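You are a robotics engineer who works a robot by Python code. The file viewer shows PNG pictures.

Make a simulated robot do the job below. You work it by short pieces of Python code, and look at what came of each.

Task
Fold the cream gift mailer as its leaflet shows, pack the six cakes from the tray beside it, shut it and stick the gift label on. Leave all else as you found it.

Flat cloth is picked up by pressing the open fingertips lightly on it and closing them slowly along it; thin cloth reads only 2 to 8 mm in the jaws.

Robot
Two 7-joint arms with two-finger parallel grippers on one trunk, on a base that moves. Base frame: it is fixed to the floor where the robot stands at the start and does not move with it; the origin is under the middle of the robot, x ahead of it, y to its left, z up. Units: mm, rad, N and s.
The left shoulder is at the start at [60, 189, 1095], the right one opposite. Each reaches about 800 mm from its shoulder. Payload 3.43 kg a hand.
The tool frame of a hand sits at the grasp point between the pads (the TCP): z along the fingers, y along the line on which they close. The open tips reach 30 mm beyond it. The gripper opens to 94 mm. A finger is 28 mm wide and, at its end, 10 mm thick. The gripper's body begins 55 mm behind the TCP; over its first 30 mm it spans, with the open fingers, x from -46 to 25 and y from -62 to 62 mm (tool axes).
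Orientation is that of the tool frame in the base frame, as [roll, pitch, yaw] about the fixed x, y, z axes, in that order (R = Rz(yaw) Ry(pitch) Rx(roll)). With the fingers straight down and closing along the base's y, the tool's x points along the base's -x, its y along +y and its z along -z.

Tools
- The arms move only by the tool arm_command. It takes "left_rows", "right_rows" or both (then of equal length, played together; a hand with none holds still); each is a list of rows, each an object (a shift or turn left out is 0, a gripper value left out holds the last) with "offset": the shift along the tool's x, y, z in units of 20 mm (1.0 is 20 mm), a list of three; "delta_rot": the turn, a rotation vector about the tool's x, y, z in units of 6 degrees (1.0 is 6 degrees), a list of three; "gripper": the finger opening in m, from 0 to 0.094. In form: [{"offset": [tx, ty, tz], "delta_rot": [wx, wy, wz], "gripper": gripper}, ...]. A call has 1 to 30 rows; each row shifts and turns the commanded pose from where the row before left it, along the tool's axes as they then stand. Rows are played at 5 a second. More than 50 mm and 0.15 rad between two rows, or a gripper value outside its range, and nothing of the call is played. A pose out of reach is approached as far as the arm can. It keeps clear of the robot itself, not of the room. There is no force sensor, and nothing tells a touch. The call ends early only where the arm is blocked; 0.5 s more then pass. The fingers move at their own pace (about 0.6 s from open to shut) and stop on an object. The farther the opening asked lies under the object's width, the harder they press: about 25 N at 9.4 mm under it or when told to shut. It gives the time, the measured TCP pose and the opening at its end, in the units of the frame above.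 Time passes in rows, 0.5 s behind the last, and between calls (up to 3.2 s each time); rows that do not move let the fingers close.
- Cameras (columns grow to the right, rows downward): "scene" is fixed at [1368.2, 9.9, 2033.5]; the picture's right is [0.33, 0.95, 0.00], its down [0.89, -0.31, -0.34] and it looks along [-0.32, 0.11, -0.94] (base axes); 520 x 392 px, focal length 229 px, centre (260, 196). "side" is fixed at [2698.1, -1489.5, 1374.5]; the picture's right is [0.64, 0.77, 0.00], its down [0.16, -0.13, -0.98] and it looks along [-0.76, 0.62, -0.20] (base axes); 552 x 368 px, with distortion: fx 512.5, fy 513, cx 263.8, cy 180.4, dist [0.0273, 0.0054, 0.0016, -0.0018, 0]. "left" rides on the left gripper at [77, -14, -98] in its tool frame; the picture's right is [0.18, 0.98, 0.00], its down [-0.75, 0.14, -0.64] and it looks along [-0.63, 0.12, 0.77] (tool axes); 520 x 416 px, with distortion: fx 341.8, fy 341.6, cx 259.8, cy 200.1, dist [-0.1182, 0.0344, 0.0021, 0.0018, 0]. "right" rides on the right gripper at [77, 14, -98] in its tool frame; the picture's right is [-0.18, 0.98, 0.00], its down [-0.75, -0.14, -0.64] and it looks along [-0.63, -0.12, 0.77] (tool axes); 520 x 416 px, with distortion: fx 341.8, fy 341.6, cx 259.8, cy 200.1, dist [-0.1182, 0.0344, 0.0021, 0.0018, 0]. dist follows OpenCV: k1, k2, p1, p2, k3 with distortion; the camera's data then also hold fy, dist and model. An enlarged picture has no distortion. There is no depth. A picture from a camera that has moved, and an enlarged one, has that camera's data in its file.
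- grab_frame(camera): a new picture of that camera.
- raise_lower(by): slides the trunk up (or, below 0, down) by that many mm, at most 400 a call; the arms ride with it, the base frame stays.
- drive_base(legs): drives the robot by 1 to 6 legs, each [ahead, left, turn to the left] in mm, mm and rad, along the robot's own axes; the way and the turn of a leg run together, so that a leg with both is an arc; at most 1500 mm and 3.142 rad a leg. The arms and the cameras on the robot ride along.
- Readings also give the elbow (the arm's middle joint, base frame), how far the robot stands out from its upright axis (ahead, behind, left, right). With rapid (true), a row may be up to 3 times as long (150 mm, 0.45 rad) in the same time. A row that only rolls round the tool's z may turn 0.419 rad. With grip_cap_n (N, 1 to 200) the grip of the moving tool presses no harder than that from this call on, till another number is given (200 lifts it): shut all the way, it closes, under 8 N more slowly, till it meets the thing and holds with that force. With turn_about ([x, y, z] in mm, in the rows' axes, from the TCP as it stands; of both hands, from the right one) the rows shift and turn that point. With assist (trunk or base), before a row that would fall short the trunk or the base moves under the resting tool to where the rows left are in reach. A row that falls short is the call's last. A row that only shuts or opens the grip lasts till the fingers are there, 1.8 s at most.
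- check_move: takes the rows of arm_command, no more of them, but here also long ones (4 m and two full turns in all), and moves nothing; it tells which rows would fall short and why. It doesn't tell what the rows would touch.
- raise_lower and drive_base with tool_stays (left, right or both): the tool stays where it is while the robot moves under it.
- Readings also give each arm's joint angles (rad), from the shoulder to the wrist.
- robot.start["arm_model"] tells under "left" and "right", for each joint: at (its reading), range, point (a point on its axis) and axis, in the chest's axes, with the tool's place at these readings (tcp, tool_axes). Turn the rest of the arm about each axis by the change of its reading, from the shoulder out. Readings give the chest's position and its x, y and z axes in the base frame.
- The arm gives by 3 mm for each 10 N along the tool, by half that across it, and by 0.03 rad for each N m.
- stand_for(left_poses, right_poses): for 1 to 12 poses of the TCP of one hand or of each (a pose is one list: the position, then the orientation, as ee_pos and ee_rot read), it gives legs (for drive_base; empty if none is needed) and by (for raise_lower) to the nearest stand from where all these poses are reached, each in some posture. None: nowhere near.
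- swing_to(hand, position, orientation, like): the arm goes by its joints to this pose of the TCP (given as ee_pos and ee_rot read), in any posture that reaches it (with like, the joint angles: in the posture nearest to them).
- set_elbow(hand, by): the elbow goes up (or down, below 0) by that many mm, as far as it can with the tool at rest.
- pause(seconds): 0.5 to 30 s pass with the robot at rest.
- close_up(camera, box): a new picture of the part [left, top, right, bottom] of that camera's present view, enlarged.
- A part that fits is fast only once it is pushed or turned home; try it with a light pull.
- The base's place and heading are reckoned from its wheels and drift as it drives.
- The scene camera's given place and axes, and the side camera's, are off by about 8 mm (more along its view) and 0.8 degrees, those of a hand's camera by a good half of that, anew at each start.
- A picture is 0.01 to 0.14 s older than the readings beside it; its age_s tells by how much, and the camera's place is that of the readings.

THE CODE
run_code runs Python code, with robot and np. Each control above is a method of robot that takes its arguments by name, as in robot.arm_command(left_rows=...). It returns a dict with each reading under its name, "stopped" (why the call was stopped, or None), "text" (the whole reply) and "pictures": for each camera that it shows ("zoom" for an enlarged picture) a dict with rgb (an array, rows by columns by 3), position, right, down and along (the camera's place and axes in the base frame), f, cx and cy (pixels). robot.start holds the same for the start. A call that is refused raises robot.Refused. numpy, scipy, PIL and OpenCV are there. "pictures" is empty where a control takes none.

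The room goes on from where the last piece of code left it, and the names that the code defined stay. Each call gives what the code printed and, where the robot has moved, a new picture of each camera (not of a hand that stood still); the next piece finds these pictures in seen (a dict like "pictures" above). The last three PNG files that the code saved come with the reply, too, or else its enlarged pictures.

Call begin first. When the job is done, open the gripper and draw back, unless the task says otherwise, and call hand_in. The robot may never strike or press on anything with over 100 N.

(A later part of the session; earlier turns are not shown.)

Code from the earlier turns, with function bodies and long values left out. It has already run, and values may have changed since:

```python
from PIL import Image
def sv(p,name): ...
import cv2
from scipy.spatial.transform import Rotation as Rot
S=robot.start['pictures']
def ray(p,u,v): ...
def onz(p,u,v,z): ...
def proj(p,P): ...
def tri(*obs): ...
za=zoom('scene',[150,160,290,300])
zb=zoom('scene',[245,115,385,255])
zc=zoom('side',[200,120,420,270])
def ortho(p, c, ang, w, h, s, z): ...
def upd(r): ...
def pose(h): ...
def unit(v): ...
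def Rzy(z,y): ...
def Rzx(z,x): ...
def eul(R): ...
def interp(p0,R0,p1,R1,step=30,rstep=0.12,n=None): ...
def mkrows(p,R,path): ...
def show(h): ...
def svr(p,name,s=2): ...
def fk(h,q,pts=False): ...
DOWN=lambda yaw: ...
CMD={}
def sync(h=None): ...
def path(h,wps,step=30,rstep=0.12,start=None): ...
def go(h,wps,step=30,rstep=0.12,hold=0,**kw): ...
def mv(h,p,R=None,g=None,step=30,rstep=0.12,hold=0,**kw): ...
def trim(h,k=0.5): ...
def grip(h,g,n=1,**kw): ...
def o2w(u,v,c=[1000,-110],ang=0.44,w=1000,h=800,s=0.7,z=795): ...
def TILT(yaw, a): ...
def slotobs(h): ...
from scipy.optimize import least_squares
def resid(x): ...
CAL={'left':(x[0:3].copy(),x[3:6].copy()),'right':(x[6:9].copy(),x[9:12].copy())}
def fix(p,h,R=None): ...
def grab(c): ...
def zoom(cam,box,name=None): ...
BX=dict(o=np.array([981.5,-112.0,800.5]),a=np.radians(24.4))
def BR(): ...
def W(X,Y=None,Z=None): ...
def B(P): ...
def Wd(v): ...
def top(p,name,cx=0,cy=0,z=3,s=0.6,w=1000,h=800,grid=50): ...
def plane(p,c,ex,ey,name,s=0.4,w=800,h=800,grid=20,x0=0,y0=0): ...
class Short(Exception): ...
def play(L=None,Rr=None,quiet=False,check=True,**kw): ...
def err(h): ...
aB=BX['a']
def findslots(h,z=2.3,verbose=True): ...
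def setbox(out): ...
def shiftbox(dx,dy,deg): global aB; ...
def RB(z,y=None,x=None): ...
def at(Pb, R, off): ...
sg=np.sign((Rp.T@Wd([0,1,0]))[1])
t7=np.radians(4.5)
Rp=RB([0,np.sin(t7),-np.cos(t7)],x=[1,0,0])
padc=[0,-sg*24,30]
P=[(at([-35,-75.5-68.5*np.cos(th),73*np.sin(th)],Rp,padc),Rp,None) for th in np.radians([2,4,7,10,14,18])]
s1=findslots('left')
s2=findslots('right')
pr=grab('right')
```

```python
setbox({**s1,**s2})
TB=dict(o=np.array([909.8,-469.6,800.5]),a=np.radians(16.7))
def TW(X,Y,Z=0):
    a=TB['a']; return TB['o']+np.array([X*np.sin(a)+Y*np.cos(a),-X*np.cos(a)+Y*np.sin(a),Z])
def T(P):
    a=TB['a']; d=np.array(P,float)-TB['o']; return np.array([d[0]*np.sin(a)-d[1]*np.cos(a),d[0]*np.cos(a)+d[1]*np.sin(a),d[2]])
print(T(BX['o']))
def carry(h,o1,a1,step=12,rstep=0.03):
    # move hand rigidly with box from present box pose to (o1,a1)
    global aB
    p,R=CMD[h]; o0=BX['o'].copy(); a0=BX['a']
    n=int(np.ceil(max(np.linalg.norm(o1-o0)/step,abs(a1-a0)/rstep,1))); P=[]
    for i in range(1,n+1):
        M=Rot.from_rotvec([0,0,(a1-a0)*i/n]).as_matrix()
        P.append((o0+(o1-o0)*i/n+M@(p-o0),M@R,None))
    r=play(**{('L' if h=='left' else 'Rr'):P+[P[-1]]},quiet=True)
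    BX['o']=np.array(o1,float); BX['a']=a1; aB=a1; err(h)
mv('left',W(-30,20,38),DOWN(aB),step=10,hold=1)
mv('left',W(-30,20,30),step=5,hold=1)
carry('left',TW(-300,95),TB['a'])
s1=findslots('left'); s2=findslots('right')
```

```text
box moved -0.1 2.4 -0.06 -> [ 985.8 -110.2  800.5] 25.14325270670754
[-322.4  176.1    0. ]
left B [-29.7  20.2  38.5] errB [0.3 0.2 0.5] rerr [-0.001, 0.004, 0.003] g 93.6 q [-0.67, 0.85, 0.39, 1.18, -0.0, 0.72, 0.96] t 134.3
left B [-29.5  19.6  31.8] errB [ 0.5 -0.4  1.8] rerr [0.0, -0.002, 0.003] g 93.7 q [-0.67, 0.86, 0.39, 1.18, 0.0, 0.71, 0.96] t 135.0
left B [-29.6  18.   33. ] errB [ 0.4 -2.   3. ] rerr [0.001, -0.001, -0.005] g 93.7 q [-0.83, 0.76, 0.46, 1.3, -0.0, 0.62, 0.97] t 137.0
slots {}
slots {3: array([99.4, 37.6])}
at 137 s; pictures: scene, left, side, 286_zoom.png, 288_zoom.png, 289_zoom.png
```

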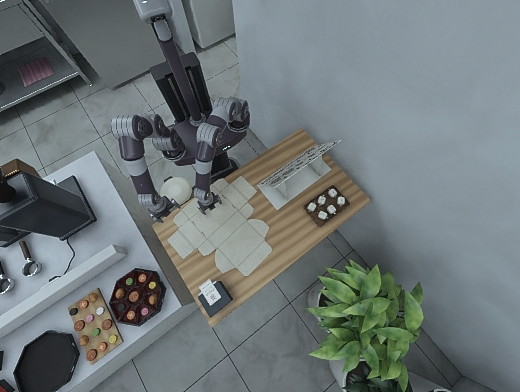

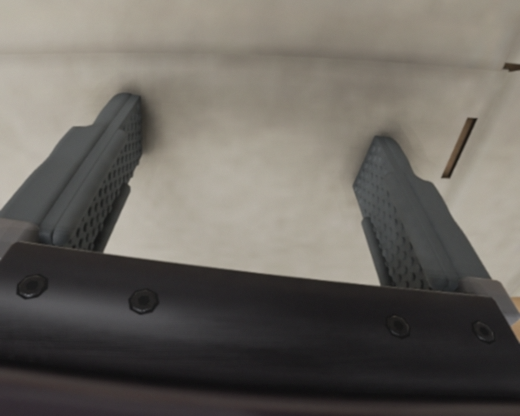

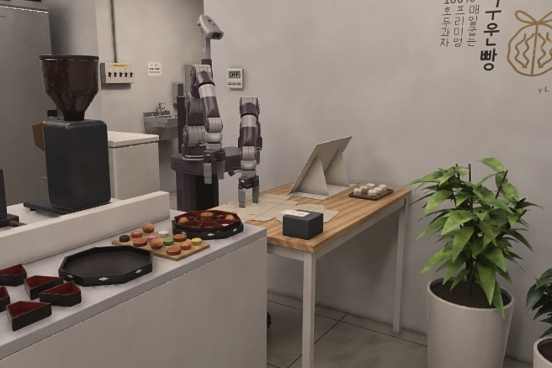

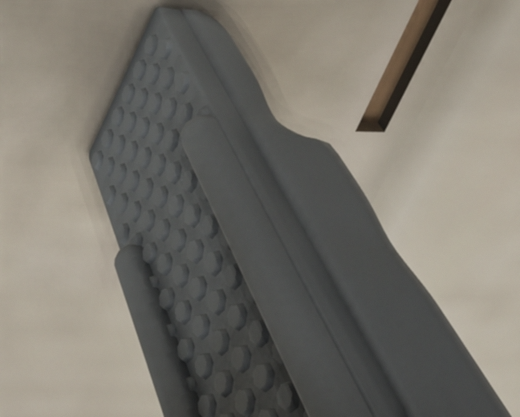

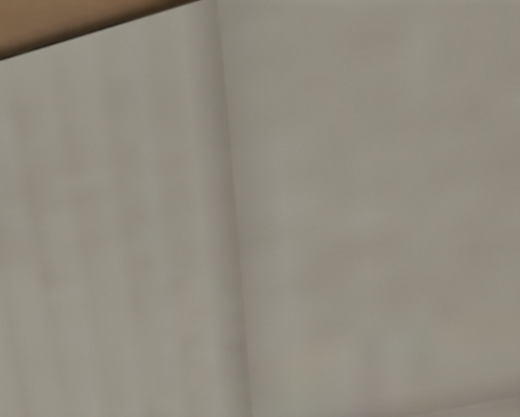

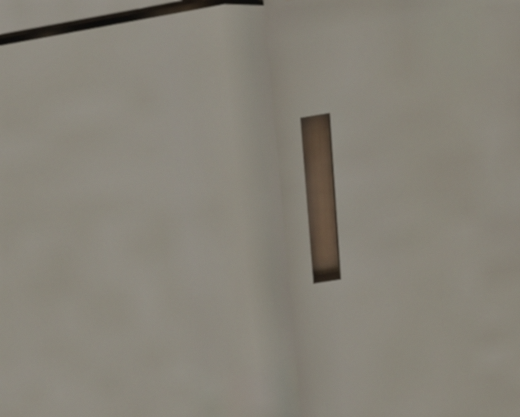

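```python
pr=grab('right'); top(pr,'a.png',100,50,z=2.3,s=0.5,grid=20)
pl=grab('left'); top(pl,'b.png',-30,50,z=2.3,s=0.4,grid=20)
```

```text
at 137 s; pictures: a.png, b.png
```

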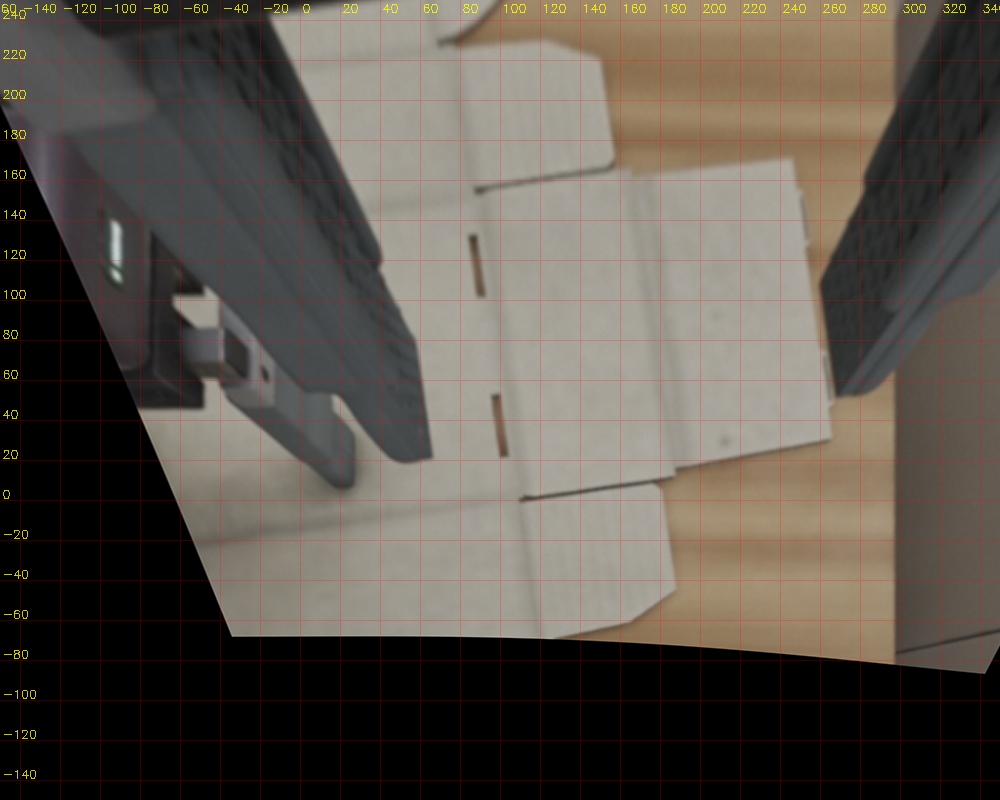

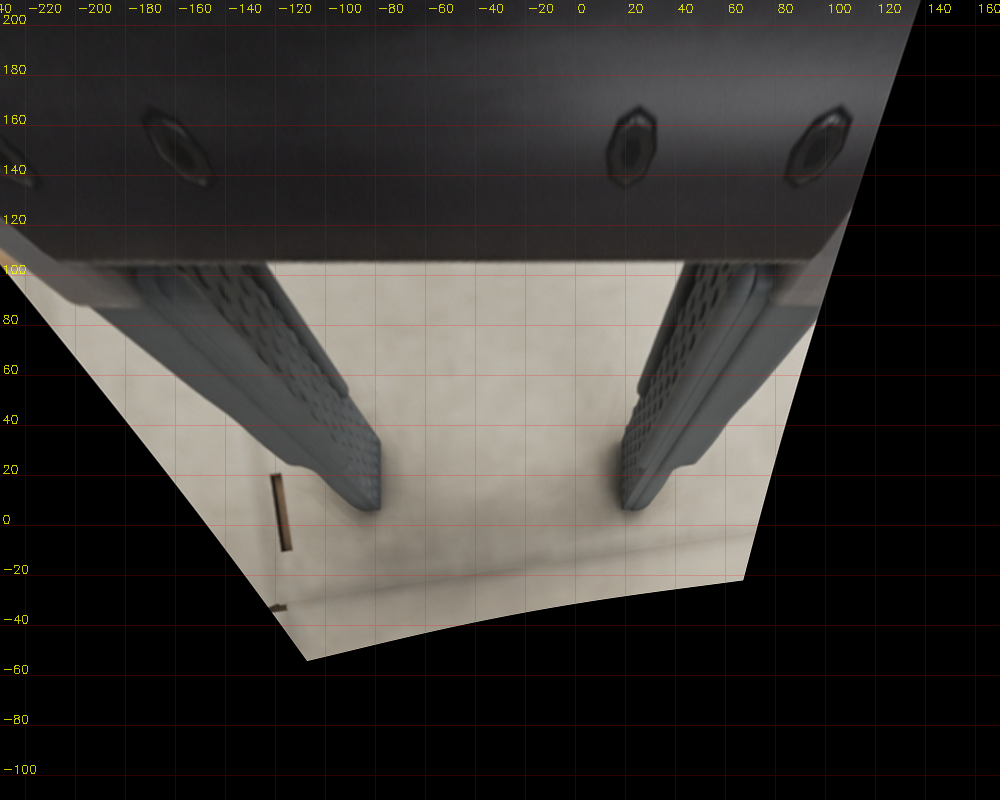

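```python
mv('left',W(-30,20,45),step=10,quiet=True)
shiftbox(-14.5,61,8.1)
mv('left',W(-25,40,45),DOWN(aB),step=15,hold=1)
mv('left',W(-25,40,26),step=6,hold=2)
s0=findslots('right')
carry('left',W(5,-20,0),aB,step=4)
s1=findslots('right')
```

```text
box moved -14.5 61 8.1 -> [ 968.8 -123.5  800.5] 24.799999999999997
left B [-24.5  39.9  46.4] errB [ 0.5 -0.1  1.4] rerr [0.0, 0.001, -0.002] g 93.7 q [-0.68, 0.86, 0.37, 1.15, -0.0, 0.76, 0.96] t 139.6
left B [-23.   40.   31.6] errB [ 2.  -0.   5.6] rerr [0.001, -0.002, -0.004] g 93.8 q [-0.68, 0.9, 0.37, 1.13, -0.0, 0.74, 0.96] t 140.8
slots {2: array([108.2, -41.2]), 3: array([108.2,  39.1])}
left B [-23.3  42.   32.6] errB [1.7 2.  6.6] rerr [0.007, -0.002, -0.004] g 93.6 q [-0.72, 0.87, 0.39, 1.16, -0.01, 0.72, 1.0] t 142.4
slots {2: array([106. , -31.8]), 3: array([106. ,  48.8])}
at 142 s; pictures: scene, left, side, 301_zoom.png, 305_zoom.png, 306_zoom.png
```

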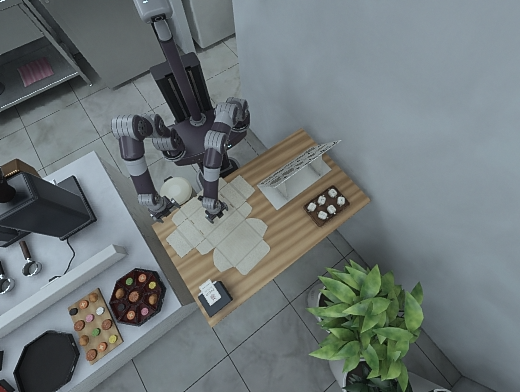

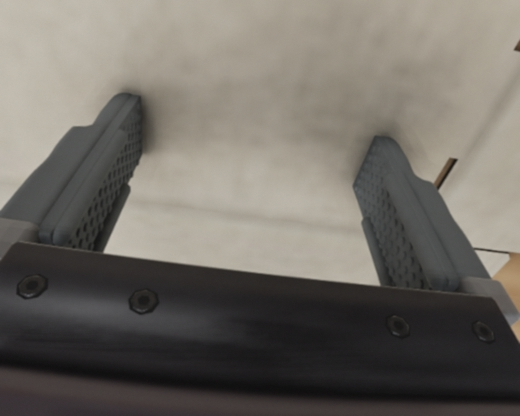

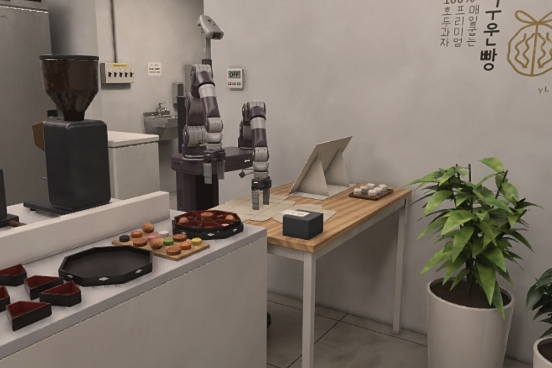

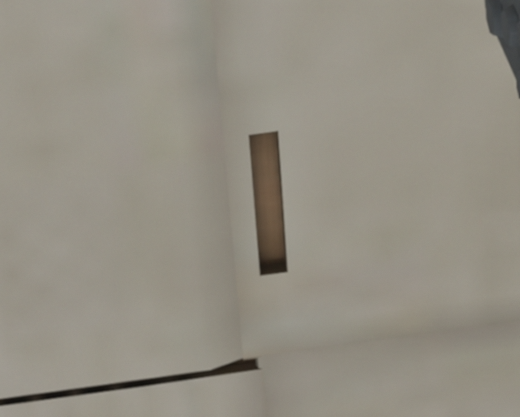

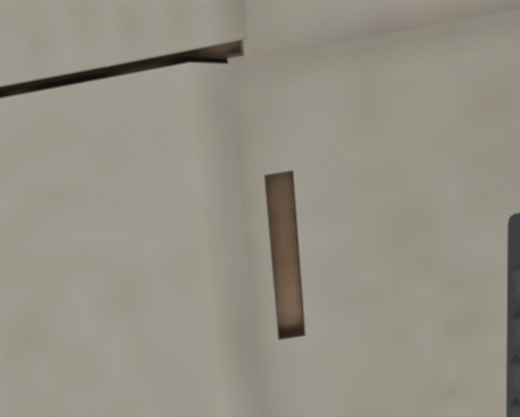

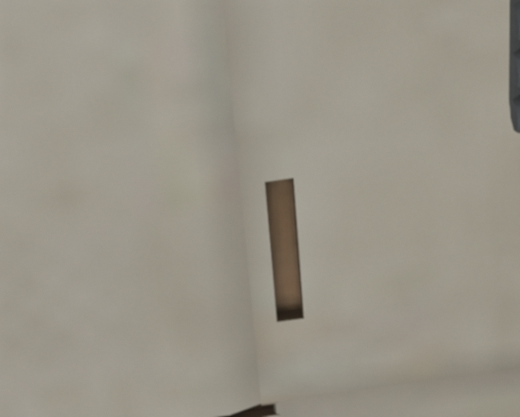

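```python
setbox(s1)
def dragto(o1,a1,gain=1.6,X=-20,Y=50,maxd=70):
    global aB
    p,R=CMD['left']; mv('left',p+[0,0,20],step=10,quiet=True)
    mv('left',W(X,Y,45),DOWN(aB),step=20,quiet=True); mv('left',W(X,Y,25),step=7,hold=1,quiet=True)
    o0=BX['o'].copy(); a0=BX['a']; d=(o1-o0)*gain; da=(a1-a0)*gain
    k=min(1,maxd/max(np.linalg.norm(d),1e-6)); d*=k; da*=k
    carry('left',o0+d,a0+da,step=4,rstep=0.015)
    BX['o']=o0+d*0.58; BX['a']=a0+da*0.5; aB=BX['a']
mv('right',W(160,-190,170),DOWN(aB))
dragto(TW(-300,95),TB['a'])
s=findslots('right'); 
pr=grab('right'); top(pr,'a.png',100,0,z=2.3,s=0.5,grid=20)
```

```text
box moved -3.8 8.5 0.0 -> [ 958.9 -129.5  800.5] 24.799999999999997
right B [ 160.7 -190.3  170.1] errB [ 0.7 -0.3  0.1] rerr [0.007, 0.002, 0.001] g 93.8 q [0.72, 0.1, 0.27, 2.25, 0.01, 0.52, -1.02] t 143.8
left B [-18.8  52.3  32.8] errB [1.2 2.3 7.8] rerr [0.009, 0.001, -0.001] g 93.3 q [-0.83, 0.84, 0.41, 1.2, -0.01, 0.69, 0.92] t 150.2
slots {2: array([116.2, -30.3]), 3: array([110.9,  50.1])}
at 150 s; pictures: scene, right, left, side, a.png
```

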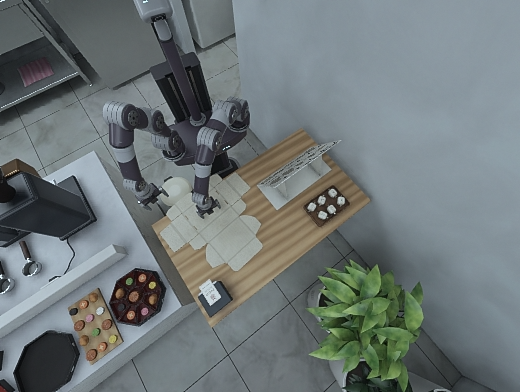

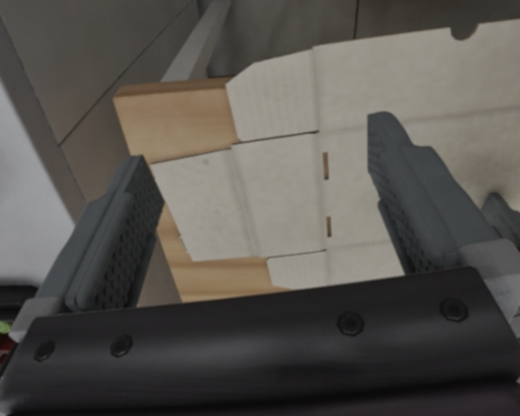

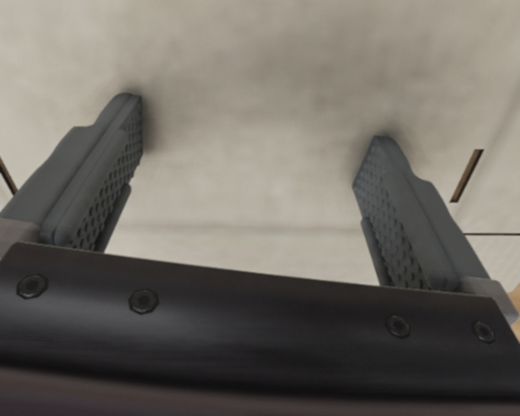

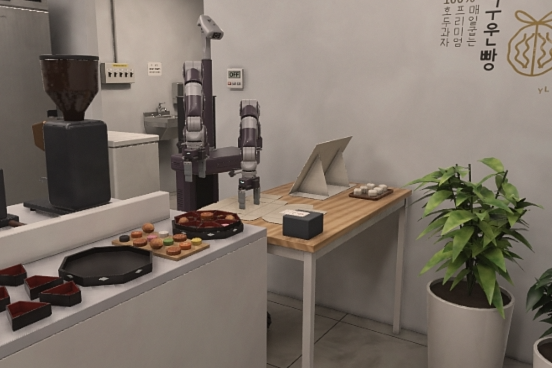

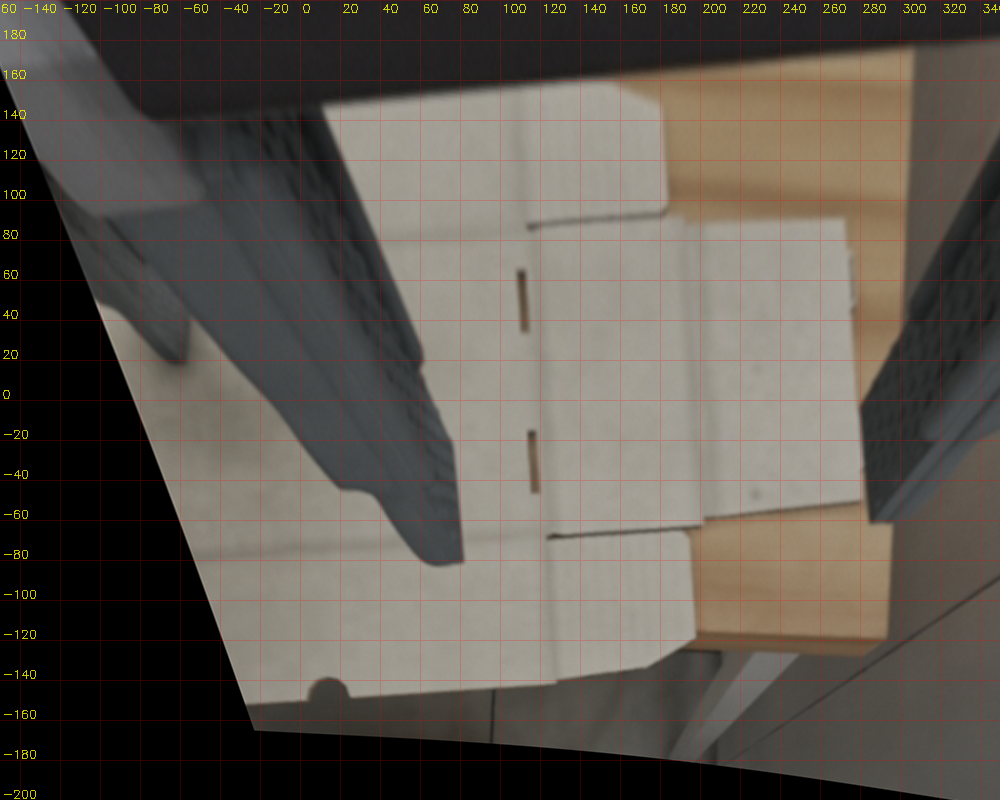

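```python
s.update(findslots('left')); setbox(s); print(T(BX['o']))
p,R=CMD['left']; mv('left',p+[0,0,22],step=10,quiet=True)
mv('left',W(-65,20,48),DOWN(aB),g=0,hold=3,quiet=True); mv('left',W(-65,20,26),step=8,hold=1)
def chk(h,P,start=None):
    # check long path with thinning
    idx=np.unique(np.linspace(0,len(P)-1,min(30,len(P))).round().astype(int))
    return robot.check_move(**{h+'_rows':mkrows(*CMD[h],[P[i] for i in idx])})['text']
for d in [(0,0.64,-0.77),(-0.3,0.6,-0.74),(-0.5,0.55,-0.67),(-0.6,0.5,-0.62)]:
    d=unit(d); Rf=RB(d,y=np.cross([0,0,1],d)); tip=[-14,0,30]
    wps=[(at([80,-185,60],Rf,tip),Rf),(at([70,-180,-35],Rf,tip),Rf),(at([70,-132,-35],Rf,tip),Rf)]+[(at([70,-75.5-56*np.cos(t),56*np.sin(t)],Rf,tip),Rf) for t in np.radians([0,30,60,90,120])]
    print(d,chk('right',path('right',wps)))
```

```text
slots {1: array([-106.3,   34.1])}
box moved 4.7 2.1 4.01 -> [ 927.3 -153.5  800.5] 23.26374601542387
[-297.8  107.6    0. ]
left B [-64.9  19.5  32. ] errB [ 0.1 -0.5  6. ] rerr [-0.0, -0.001, -0.003] g 0.2 q [-0.77, 0.68, 0.52, 1.39, 0.0, 0.55, 1.02] t 153.5
[ 0.   0.6 -0.8] right hand would fall short: row 6, 7, 9, 11 (row 6: joint 2, 7 at its end (1 is at the shoulder); short by 7.0 mm and 0.035 rad; another posture of the arm reaches the last pose; with assist the robot looks for a place from which the rows are in reach)
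[-0.3  0.6 -0.7] right hand would fall short: row 12 (row 12: joint 3, 7 at its end (1 is at the shoulder); short by 13.0 mm and 0.0 rad; another posture of the arm reaches the last pose; with assist the robot looks for a place from which the rows are in reach)
[-0.5  0.5 -0.7] every row is in reach
[-0.6  0.5 -0.6] right hand would fall short: row 11 (row 11: joint 6, 7 at its end (1 is at the shoulder); short by 6.0 mm and 0.07 rad; another posture of the arm reaches the last pose; with assist the robot looks for a place from which the rows are in reach)
at 154 s; pictures: scene, left, side, 324_zoom.png
```

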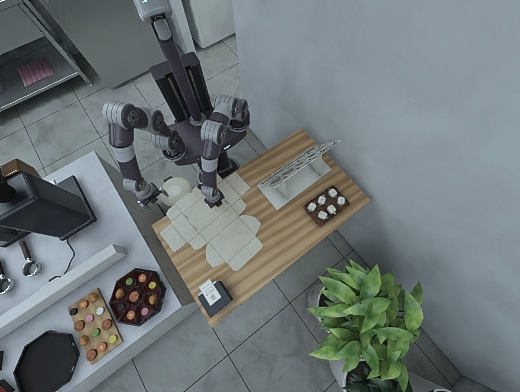

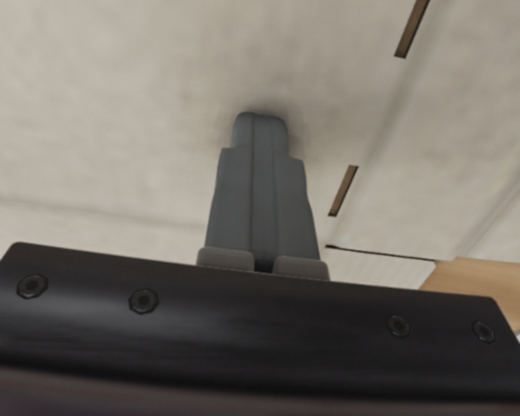

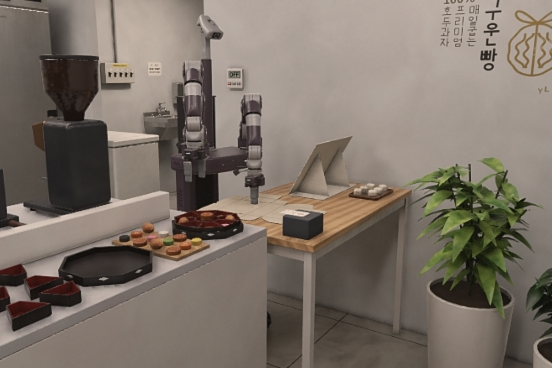

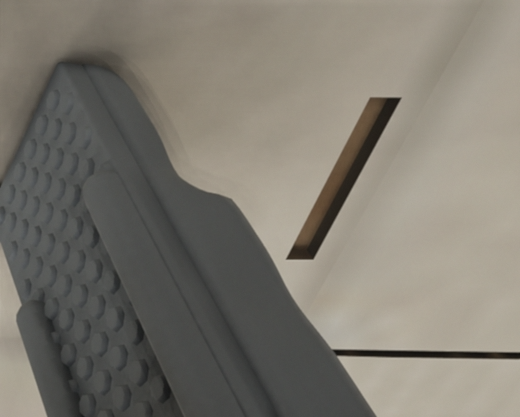

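```python
d=unit((-0.5,0.55,-0.67)); Rf=RB(d,y=np.cross([0,0,1],d)); tip=[-14,0,30]
go('right',[(at([80,-190,60],Rf,tip),Rf,0),(at([55,-190,-38],Rf,tip),Rf,0)],hold=1)
mv('right',at([55,-131,-38],Rf,tip),step=15,hold=1)
P=path('right',[(at([55,-131,0],Rf,tip),Rf)]+[(at([55,-75.5-56*np.cos(t),56*np.sin(t)],Rf,tip),Rf) for t in np.radians([10,20,30,40])],step=8)
play(Rr=P)
def look(cam,Pb=(0,0,40),half=230,name=None,s=2):
    p=S[cam]; c=W(Pb); u,v=proj(p,c)[0]; dep=(c-p['position'])@p['along']; r=p['f']*half/dep
    hh,ww=p['rgb'].shape[:2]; rv=r*hh/ww
    z=zoom(cam,[max(0,u-r),max(0,v-rv),min(ww,u+r),min(hh,v+rv)])
    if name:
        im=Image.fromarray(np.asarray(z['rgb']).astype(np.uint8)); im.resize((int(im.width*s),int(im.height*s)),Image.LANCZOS).save(name)
    return z
look('side',name='a.png');
```

```text
right B [  77.7 -213.5  -29.1] errB [ 1.4 -0.1 -0.8] rerr [-0.006, 0.005, 0.005] g 0.1 q [1.42, 0.18, 1.51, 1.32, 0.65, 0.94, -3.02] t 156.9
right B [  76.7 -153.7  -28.6] errB [ 0.4  0.7 -0.3] rerr [0.004, 0.0, 0.004] g 0.1 q [1.18, 0.15, 1.55, 1.3, 0.87, 0.93, -3.0] t 158.4
right B [  76.1 -142.8   44.3] errB [-0.2 -1.  -1.4] rerr [0.0, 0.001, 0.004] g 0.1 q [1.13, -0.01, 1.35, 1.59, 0.88, 0.96, -2.93] t 161.3
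at 161 s; pictures: scene, right, side, a.png
```

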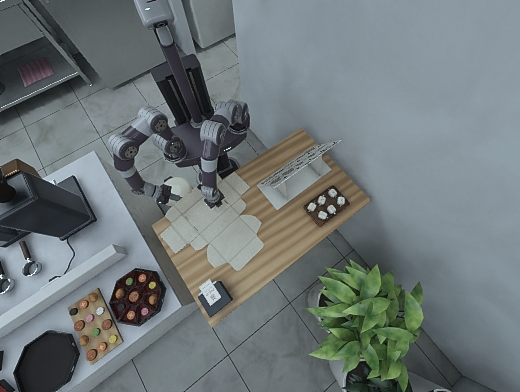

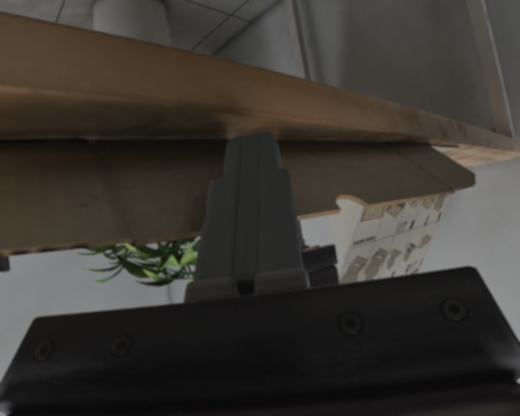

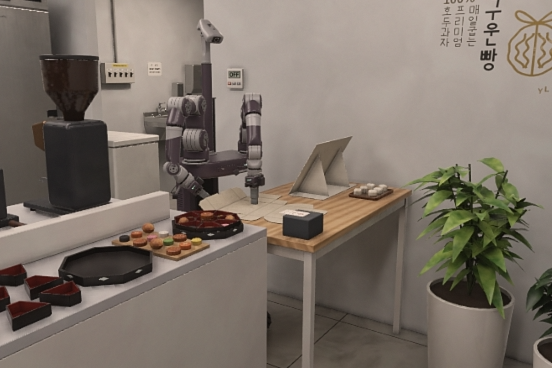

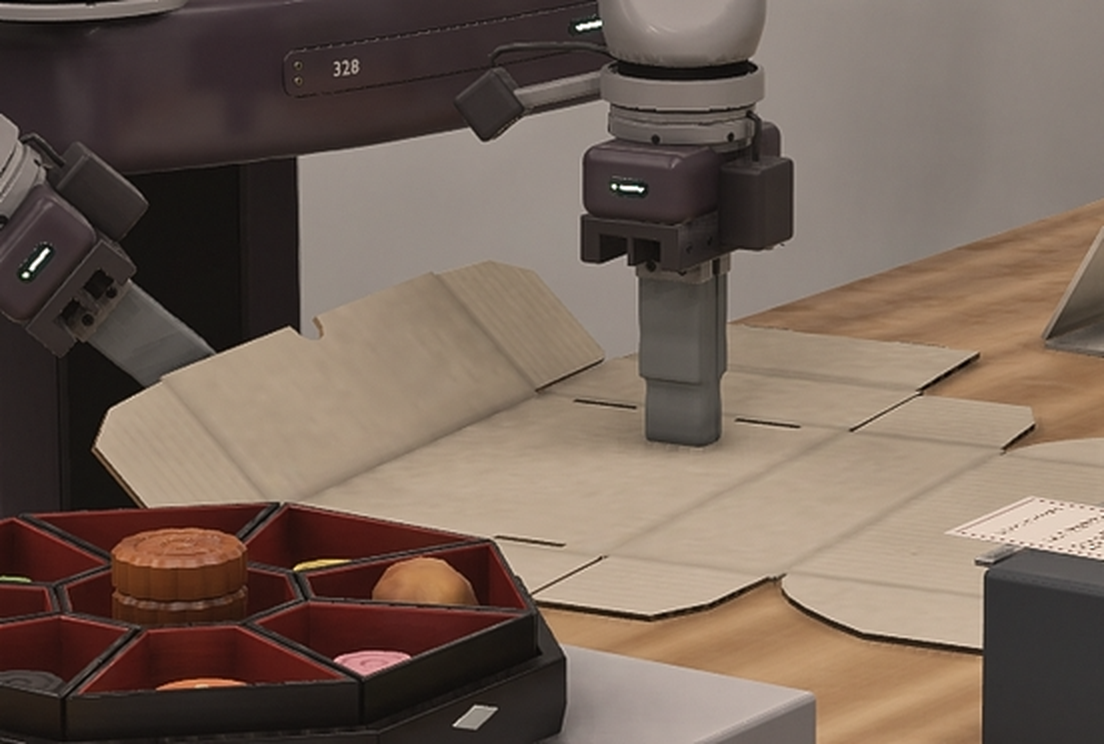

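```python
P=path('right',[(at([55,-75.5-56*np.cos(t),56*np.sin(t)],Rf,tip),Rf) for t in np.radians([50,60,70,80])],step=10)
play(Rr=P+[P[-1]])
z1=look('side',name='a.png')
mv('right',at([60,-170,50],Rf,tip),step=15,hold=3)
z2=look('side',name='b.png')
```

```text
right B [  76.2 -109.5   63.5] errB [-0.1 -0.9 -1.3] rerr [-0.005, -0.002, 0.004] g 0.1 q [1.0, -0.02, 1.31, 1.6, 0.96, 0.96, -2.86] t 162.4
right B [  82.7 -195.9   58.4] errB [ 1.4 -2.5 -1.3] rerr [0.002, -0.001, 0.004] g 0.1 q [1.34, 0.08, 1.23, 1.66, 0.71, 0.96, -3.0] t 164.3
at 164 s; pictures: scene, right, side, a.png, b.png
```

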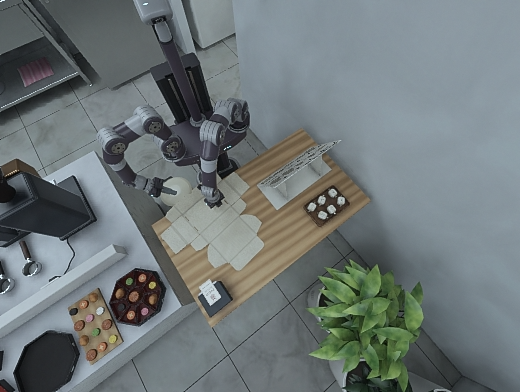

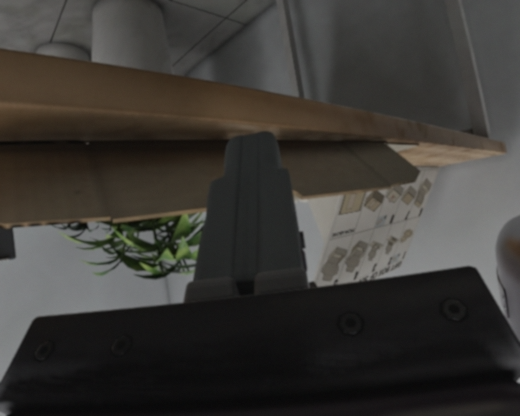

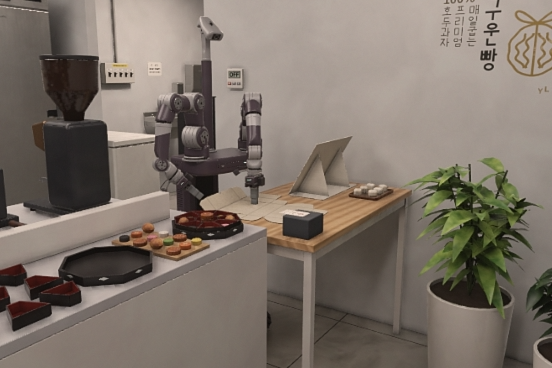

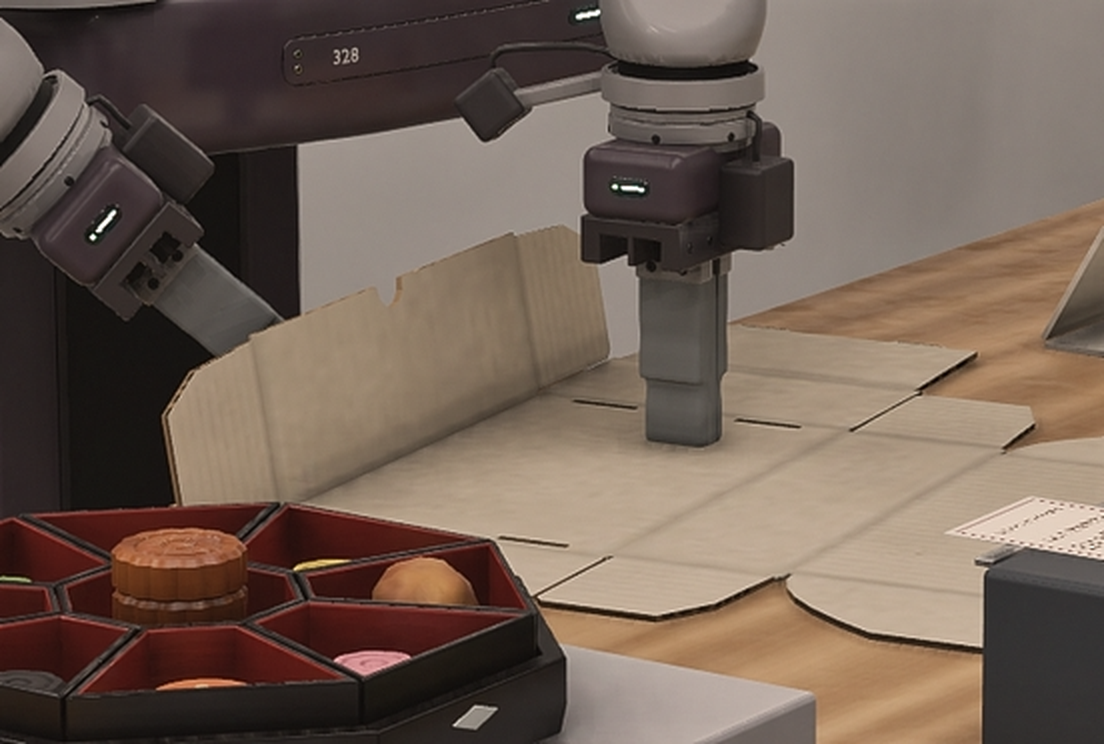

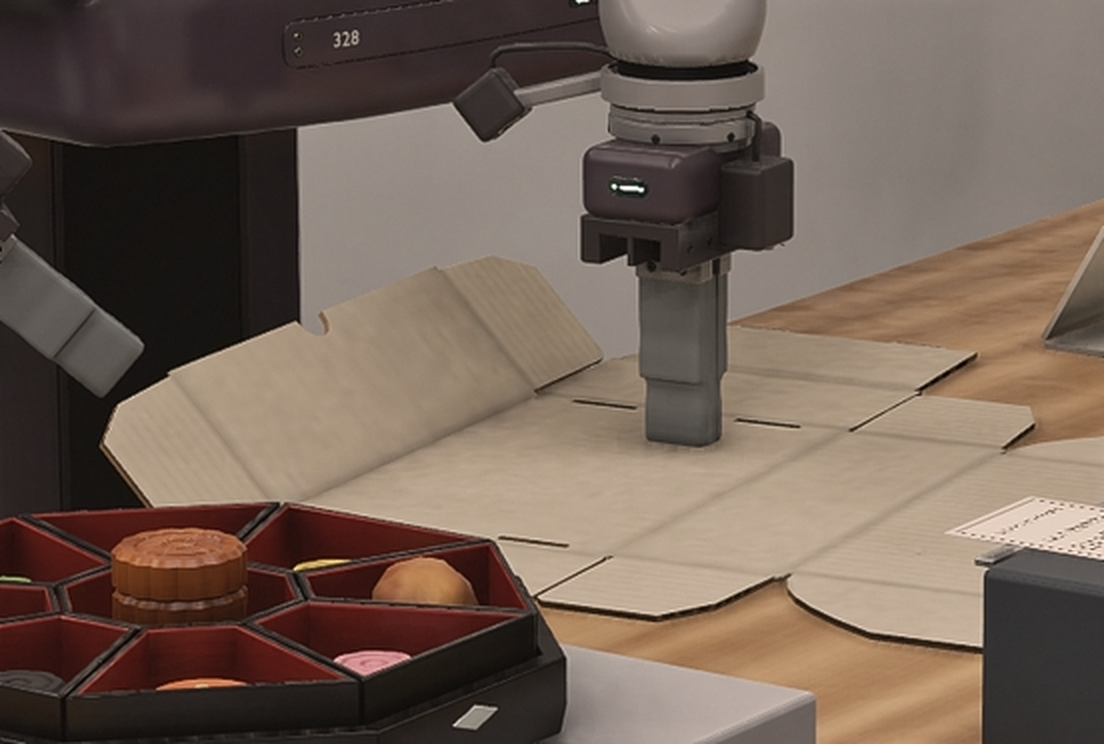

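```python
ZH=2.0
def rotm(p,ax,deg):
    M=np.eye(4); Rm=Rot.from_rotvec(unit(ax)*np.radians(deg)).as_matrix(); M[:3,:3]=Rm; p=np.array(p,float); M[:3,3]=p-Rm@p; return M
ANG=dict(F=51,Bk=0,lid=0,tuck=0,FL=0,FR=0,BL=0,BR=0,SL=0,SR=0,ML=0,MR=0,IL=0,IR=0,LL=0,LR=0)
def panels(A=None,**kw):
    A={**(A or ANG),**kw}; out={}
    def add(n,M,pts): out[n]=(M,(np.c_[np.array(pts,float),np.full(len(pts),ZH),np.ones(len(pts))]@M.T)[:,:3])
    I=np.eye(4); add('base',I,[(-116,-75.5),(116,-75.5),(116,75.5),(-116,75.5)])
    MF=rotm((0,-75.5,ZH),(-1,0,0),A['F']); add('F',MF,[(-113,-75.5),(113,-75.5),(113,-151),(11,-151),(8,-143),(0,-140),(-8,-143),(-11,-151),(-113,-151)])
    MB=rotm((0,75.5,ZH),(1,0,0),A['Bk']); add('Bk',MB,[(-113,75.5),(113,75.5),(113,150),(-113,150)])
    ML=MB@rotm((0,150,ZH),(1,0,0),A['lid']); add('lid',ML,[(-106,150),(106,150),(106,298),(-106,298)])
    add('tuck',ML@rotm((0,298,ZH),(1,0,0),A['tuck']),[(-100,298),(100,298),(100,350),(95,362),(83,367),(-83,367),(-95,362),(-100,350)])
    for s,n in((-1,'L'),(1,'R')):
        ax=(0,-s,0)
        add('F'+n,MF@rotm((s*113,0,ZH),ax,A['F'+n]),[(s*113,-79),(s*185,-79),(s*185,-133),(s*160,-146),(s*113,-149)])
        add('B'+n,MB@rotm((s*113,0,ZH),ax,A['B'+n]),[(s*113,79),(s*185,79),(s*185,132),(s*160,145),(s*113,148)])
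        add('L'+n,ML@rotm((s*106,0,ZH),ax,A['L'+n]),[(s*106,152),(s*120,156),(s*140,171),(s*157,191),(s*171,215),(s*171,268),(s*106,291)])
        M1=rotm((s*116,0,ZH),ax,A['S'+n]); add('S'+n,M1,[(s*116,-77),(s*192,-77),(s*192,77),(s*116,77)])
        M2=M1@rotm((s*192,0,ZH),ax,A['M'+n]); add('M'+n,M2,[(s*192,-73),(s*199,-73),(s*199,73),(s*192,73)])
        M3=M2@rotm((s*199,0,ZH),ax,A['I'+n]); add('I'+n,M3,[(s*199,-73),(s*272,-70),(s*272,70),(s*199,73)])
        for y in(-40,40): add('slot%s%d'%(n,y),I,[(s*107.4,y-16),(s*112,y-16),(s*112,y+16),(s*107.4,y+16)])
    return out
def over(p,name,s=2,rot=False,only=None,extra=None,**kw):
    im=cv2.resize(np.asarray(p['rgb']).astype(np.uint8),None,fx=s,fy=s,interpolation=cv2.INTER_CUBIC)
    for n,(M,pts) in panels(**kw).items():
        if only and n not in only: continue
        pp=np.concatenate([np.linspace(pts[i],pts[(i+1)%len(pts)],8) for i in range(len(pts))])
        Pw=W(pp); D=Pw-p['position']; ok=(D@p['along'])/np.linalg.norm(D,axis=1)>0.6
        q=proj(p,Pw)*s
        for i in range(len(q)-1):
            if ok[i] and ok[i+1]: cv2.line(im,tuple(np.round(q[i]*8).astype(int)),tuple(np.round(q[i+1]*8).astype(int)),(0,255,255),1,cv2.LINE_AA,3)
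    if rot: im=im[::-1,::-1].copy()
    Image.fromarray(im).save(name)
def calfix(cam,p,pts,px):
    # p already fixed with the present CAL; refine rotation and place
    def f(x):
        q=dict(p); M=Rot.from_rotvec(x[3:]).as_matrix(); q['position']=p['position']+x[:3]
        for k in('right','down','along'): q[k]=M@p[k]
        return np.r_[(proj(q,pts)-px).ravel(),x[:3]/10,x[3:]/0.015]
    s=least_squares(f,np.zeros(6),x_scale=[1,1,1,.001,.001,.001]); print(np.round(s.x,4).tolist(),s.fun[:-6])
    t0,w0=CAL.get(cam,(np.zeros(3),np.zeros(3)))
    CAL[cam]=(t0+s.x[:3],(Rot.from_rotvec(s.x[3:])*Rot.from_rotvec(w0)).as_rotvec())
pts=W(np.array([(-109.7,-40,2.3),(-109.7,40,2.3),(109.7,40,2.3),(-272,70,2.3),(-113,78,2.3),(113,78,2.3),(108,151,2.3),(-108,151,2.3)]))
px=np.array([(604,404),(768,423),(533,541),(975,352),(851,431),(608,557),(782,577),(1003,450)])/2
calfix('side',z2,pts,px)
over(look('side'),'a.png')
z3=look('scene',(0,80,0),half=400); over(z3,'b.png')
```

```text
[-25.7205, -49.9319, 5.4287, -0.0052, 0.0048, -0.0247] [ 1.   0.5  0.3  0.  -2.2  1.7  3.4 -0.3 -0.2 -0.4  0.4 -0.1 -1.2 -1.4 -1.4 -0.1]
at 164 s; pictures: a.png, b.png
```

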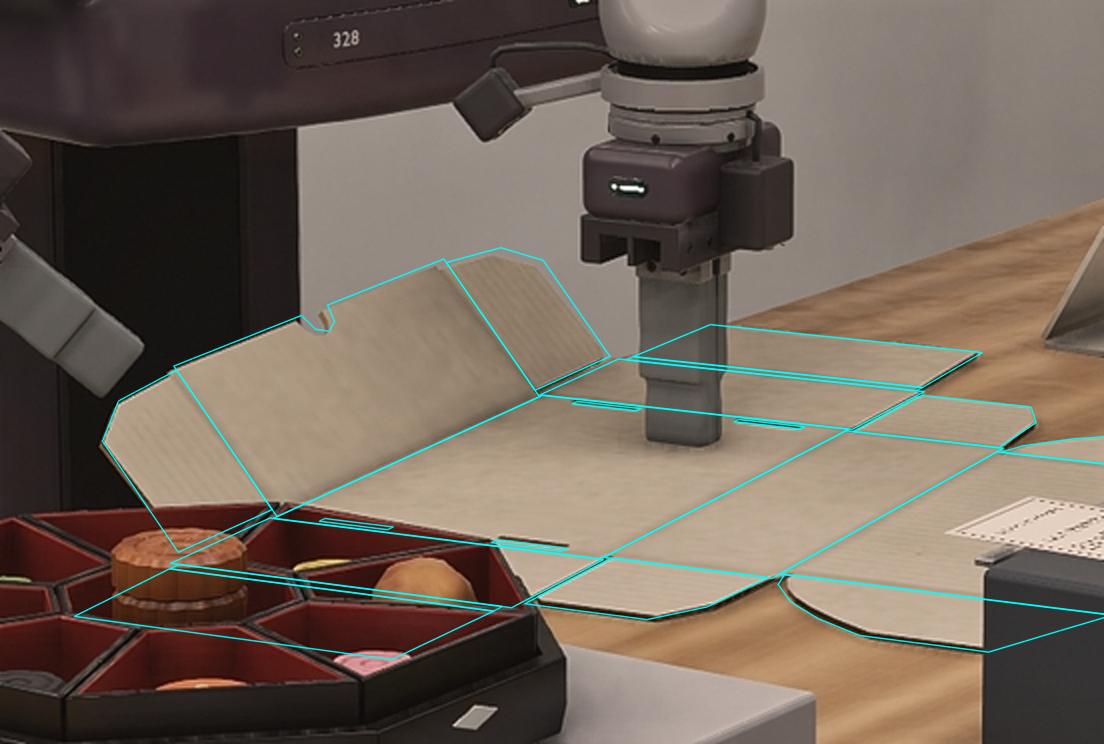

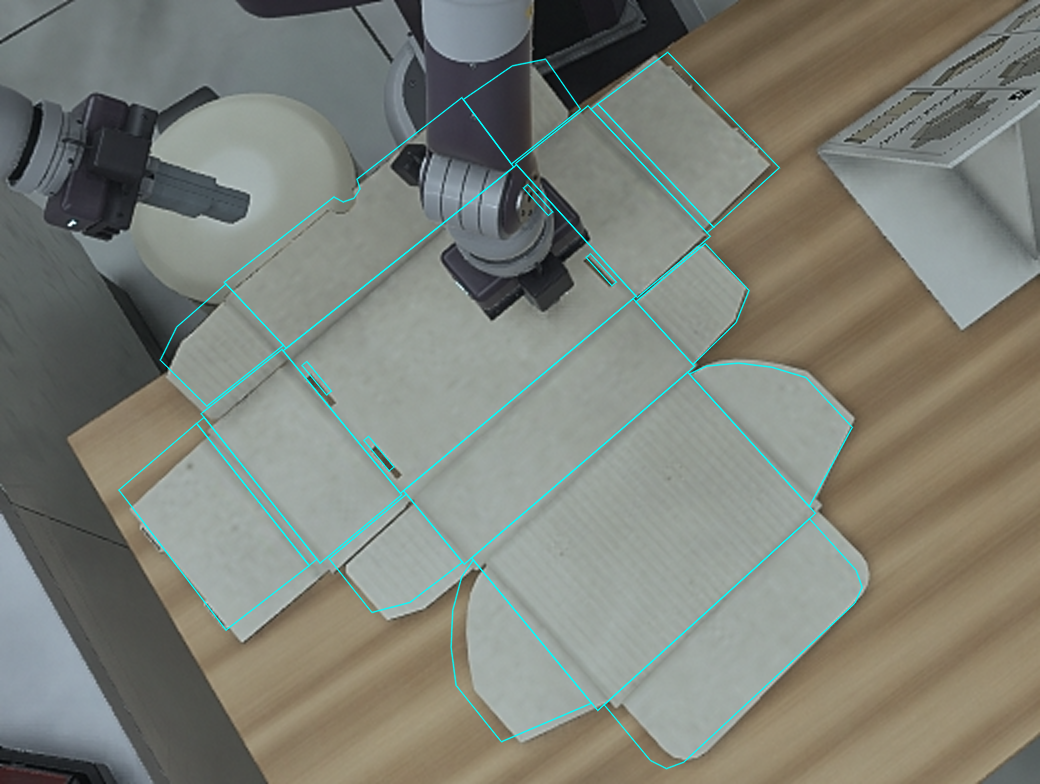

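```python
CAL.pop('side')
cur=dict(BX); BX.update(o=np.array([981.5,-112.0,800.5]),a=np.radians(24.4))
pts=W(np.array([(109.7,-40,2.3),(109.7,40,2.3),(-109.7,-40,2.3),(-109.7,40,2.3),(272,-70,2.3),(272,70,2.3),(-272,-70,2.3),(-272,70,2.3),(0,-140,2.3),(106,298,2.3),(-106,298,2.3)]))
px=np.array([(195.3,180.5),(220.8,210.5),(279,108),(305.5,135),(121,230),(164,281),(327,48),(372,92),(205,110),(313,307),(394,231)])
calfix('scene',za,pts,px)
over(fix(za,'scene'),'a.png',F=0)
# side: points triangulated against the scene camera
zbf=fix(zb,'scene')
P3=[TW(0,0,-1)*0+onz(zbf,416,239,799.4),onz(fix(S['scene'],'scene'),212,328,799.4),onz(zbf,97,196,802),W(-272,-70,2.3),W(-272,70,2.3),W(-109.7,-40,2.3),W(-109.7,40,2.3),W(109.7,40,2.3)]
print(proj(zc,P3))
over(zc,'b.png',F=0)
BX.update(cur)
```

```text
[0.7534, 0.3297, 15.3547, -0.004, -0.0015, -0.0127] [ 0.   0.9  0.5 -0.1 -0.2 -0.  -0.5 -0.2 -1.3 -1.8  0.7  1.3 -0.1 -0.1  0.9  0.2  1.4  0.2 -0.8  2.1 -0.3 -2.7]
[[529.7 170.5]
 [282.9 311.3]
 [221.2 183.6]
 [175.9 180.8]
 [240.8 187.9]
 [153.1 199.9]
 [191.9 204.5]
 [137.5 232.8]]
at 164 s; pictures: a.png, b.png
```

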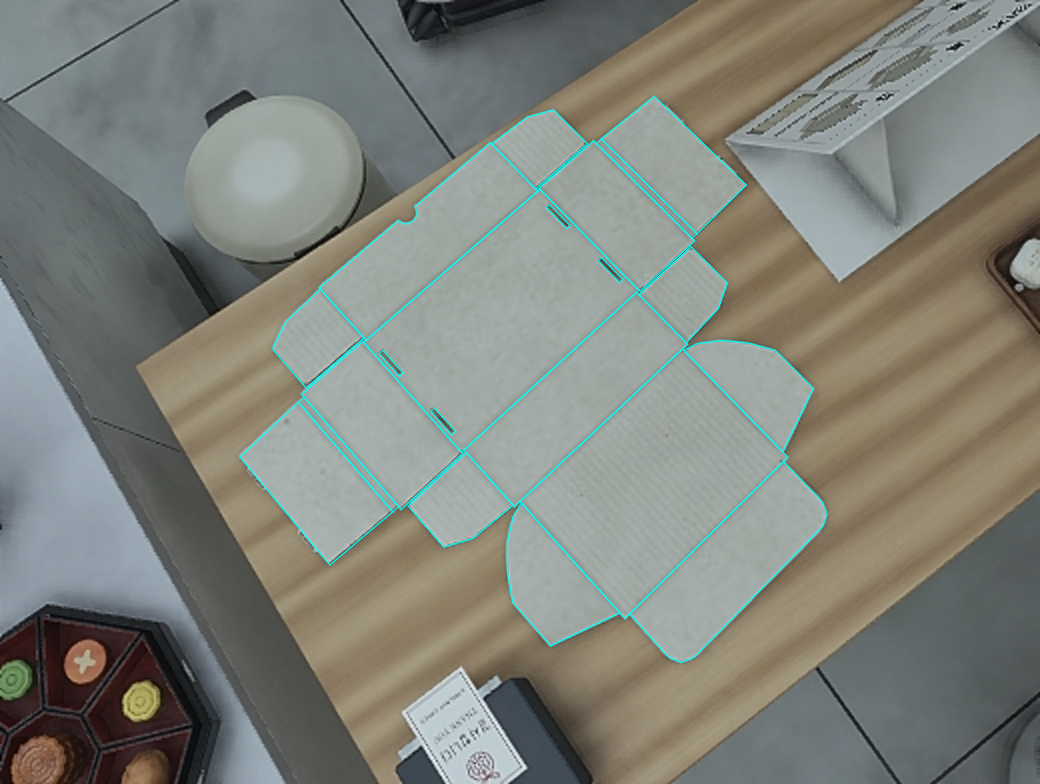

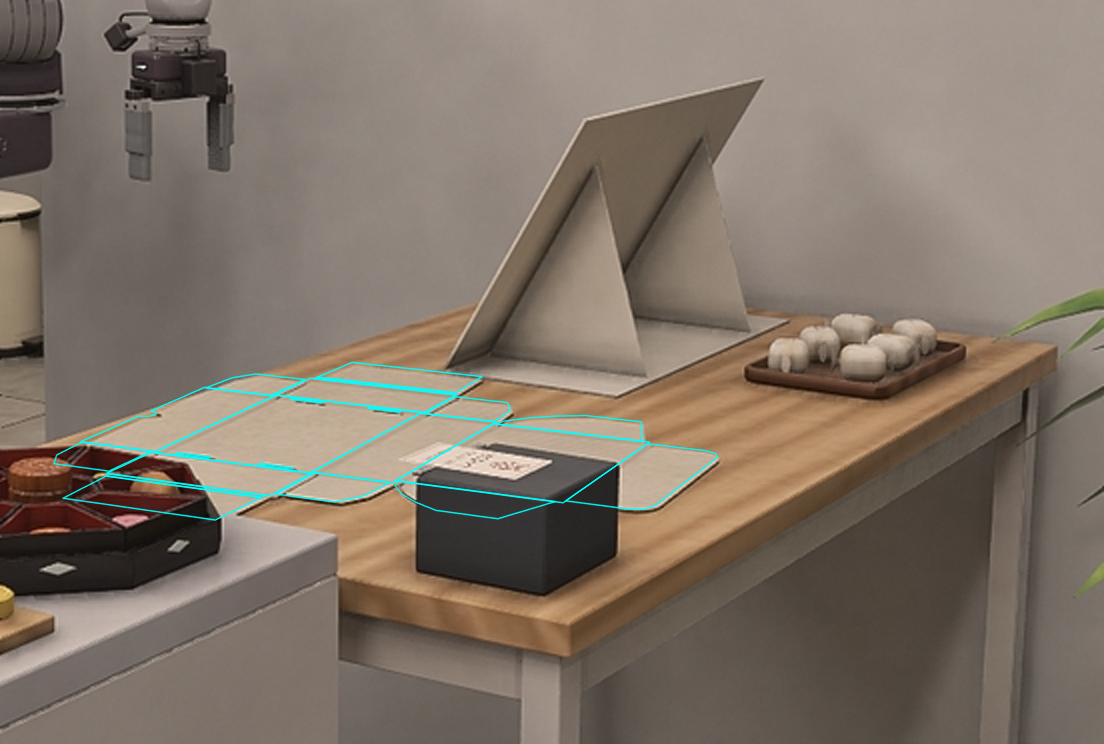

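```python
calfix('side',zc,np.array(P3),np.array([(528,173),(284,313),(222,185),(175.5,182.5),(240.3,189.6),(152.8,201.6),(191.6,206.2),(137,234.5)]))
def fitbox(obs,free=(),posefree=True,apply=True):
    # obs: (pic, panel, (X,Y), (u,v) as shown at scale 2[, rot])
    free=list(free)
    def f(x):
        P=panels(**{k:x[3+i] for i,k in enumerate(free)}); M=Rot.from_rotvec([0,0,np.radians(x[2])]).as_matrix(); res=[]
        for o in obs:
            p,n,xy,uv=o[:4]; uv=np.array(uv,float)/2
            if len(o)>4 and o[4]: uv=np.array([p['rgb'].shape[1],p['rgb'].shape[0]])-uv
            q=(P[n][0]@np.array([xy[0],xy[1],ZH if len(xy)<3 else xy[2],1]))[:3]; q=W(M@q+[x[0],x[1],0])
            dep=(q-p['position'])@p['along']; res+=list((proj(p,q)[0]-uv)*dep/p['f'])
        return np.r_[res,x[:3]*(0.01 if posefree else 100),[(x[3+i]-ANG[k])*0.001 for i,k in enumerate(free)]]
    s=least_squares(f,np.r_[0,0,0,[ANG[k] for k in free]]); print('fit',s.x[:3],dict(zip(free,np.round(s.x[3:],1).tolist())),'res',s.fun[:2*len(obs)])
    if apply:
        if posefree: shiftbox(*s.x[:3])
        ANG.update(dict(zip(free,s.x[3:].tolist())))
z3=look('scene',(0,80,0),half=400); z2=look('side')
fitbox([(z3,'base',(109.7,-40),(321,389)),(z3,'base',(109.7,40),(386,462)),(z3,'base',(-109.7,40),(598,271)),(z3,'IR',(272,70),(242,642)),(z3,'IR',(272,-70),(131,508)),(z3,'IL',(-272,-70),(660,55)),(z3,'IL',(-272,70),(773,166)),
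 (z2,'F',(-113,-151),(436,267)),(z2,'F',(113,-151),(170,372)),(z2,'base',(109.7,40),(533,541))],['F'])
over(z2,'a.png'); over(z3,'b.png')
fitbox([(z1,'F',(-113,-151),(513,233)),(z1,'F',(113,-151),(251,335))],['F'],posefree=False,apply=False)
```

```text
[-2.6375, -6.4571, 0.8295, 0.0025, -0.0005, -0.0025] [ 0.6 -0.2 -0.5  0.  -1.2  0.4  0.  -0.   0.1  0.1  0.1 -0.1  0.1 -0.   0.7 -0.1]
fit [0.8 2.7 1.3] {'F': 48.0} res [ 2.2  1.1  1.9  0.5  2.9  1.7  1.4  0.4  0.7  0.1 -0.7  0.8  0.8  0.2 -1.7 -3.3 -3.9 -2.9 -4.3  0.8]
box moved 0.8 2.7 1.33 -> [ 930.1 -153.1  800.5] 24.597693010220826
fit [0. 0. 0.] {'F': 83.8} res [ 1.2 -5.7 -1.4 -4.5]
at 164 s; pictures: a.png, b.png
```

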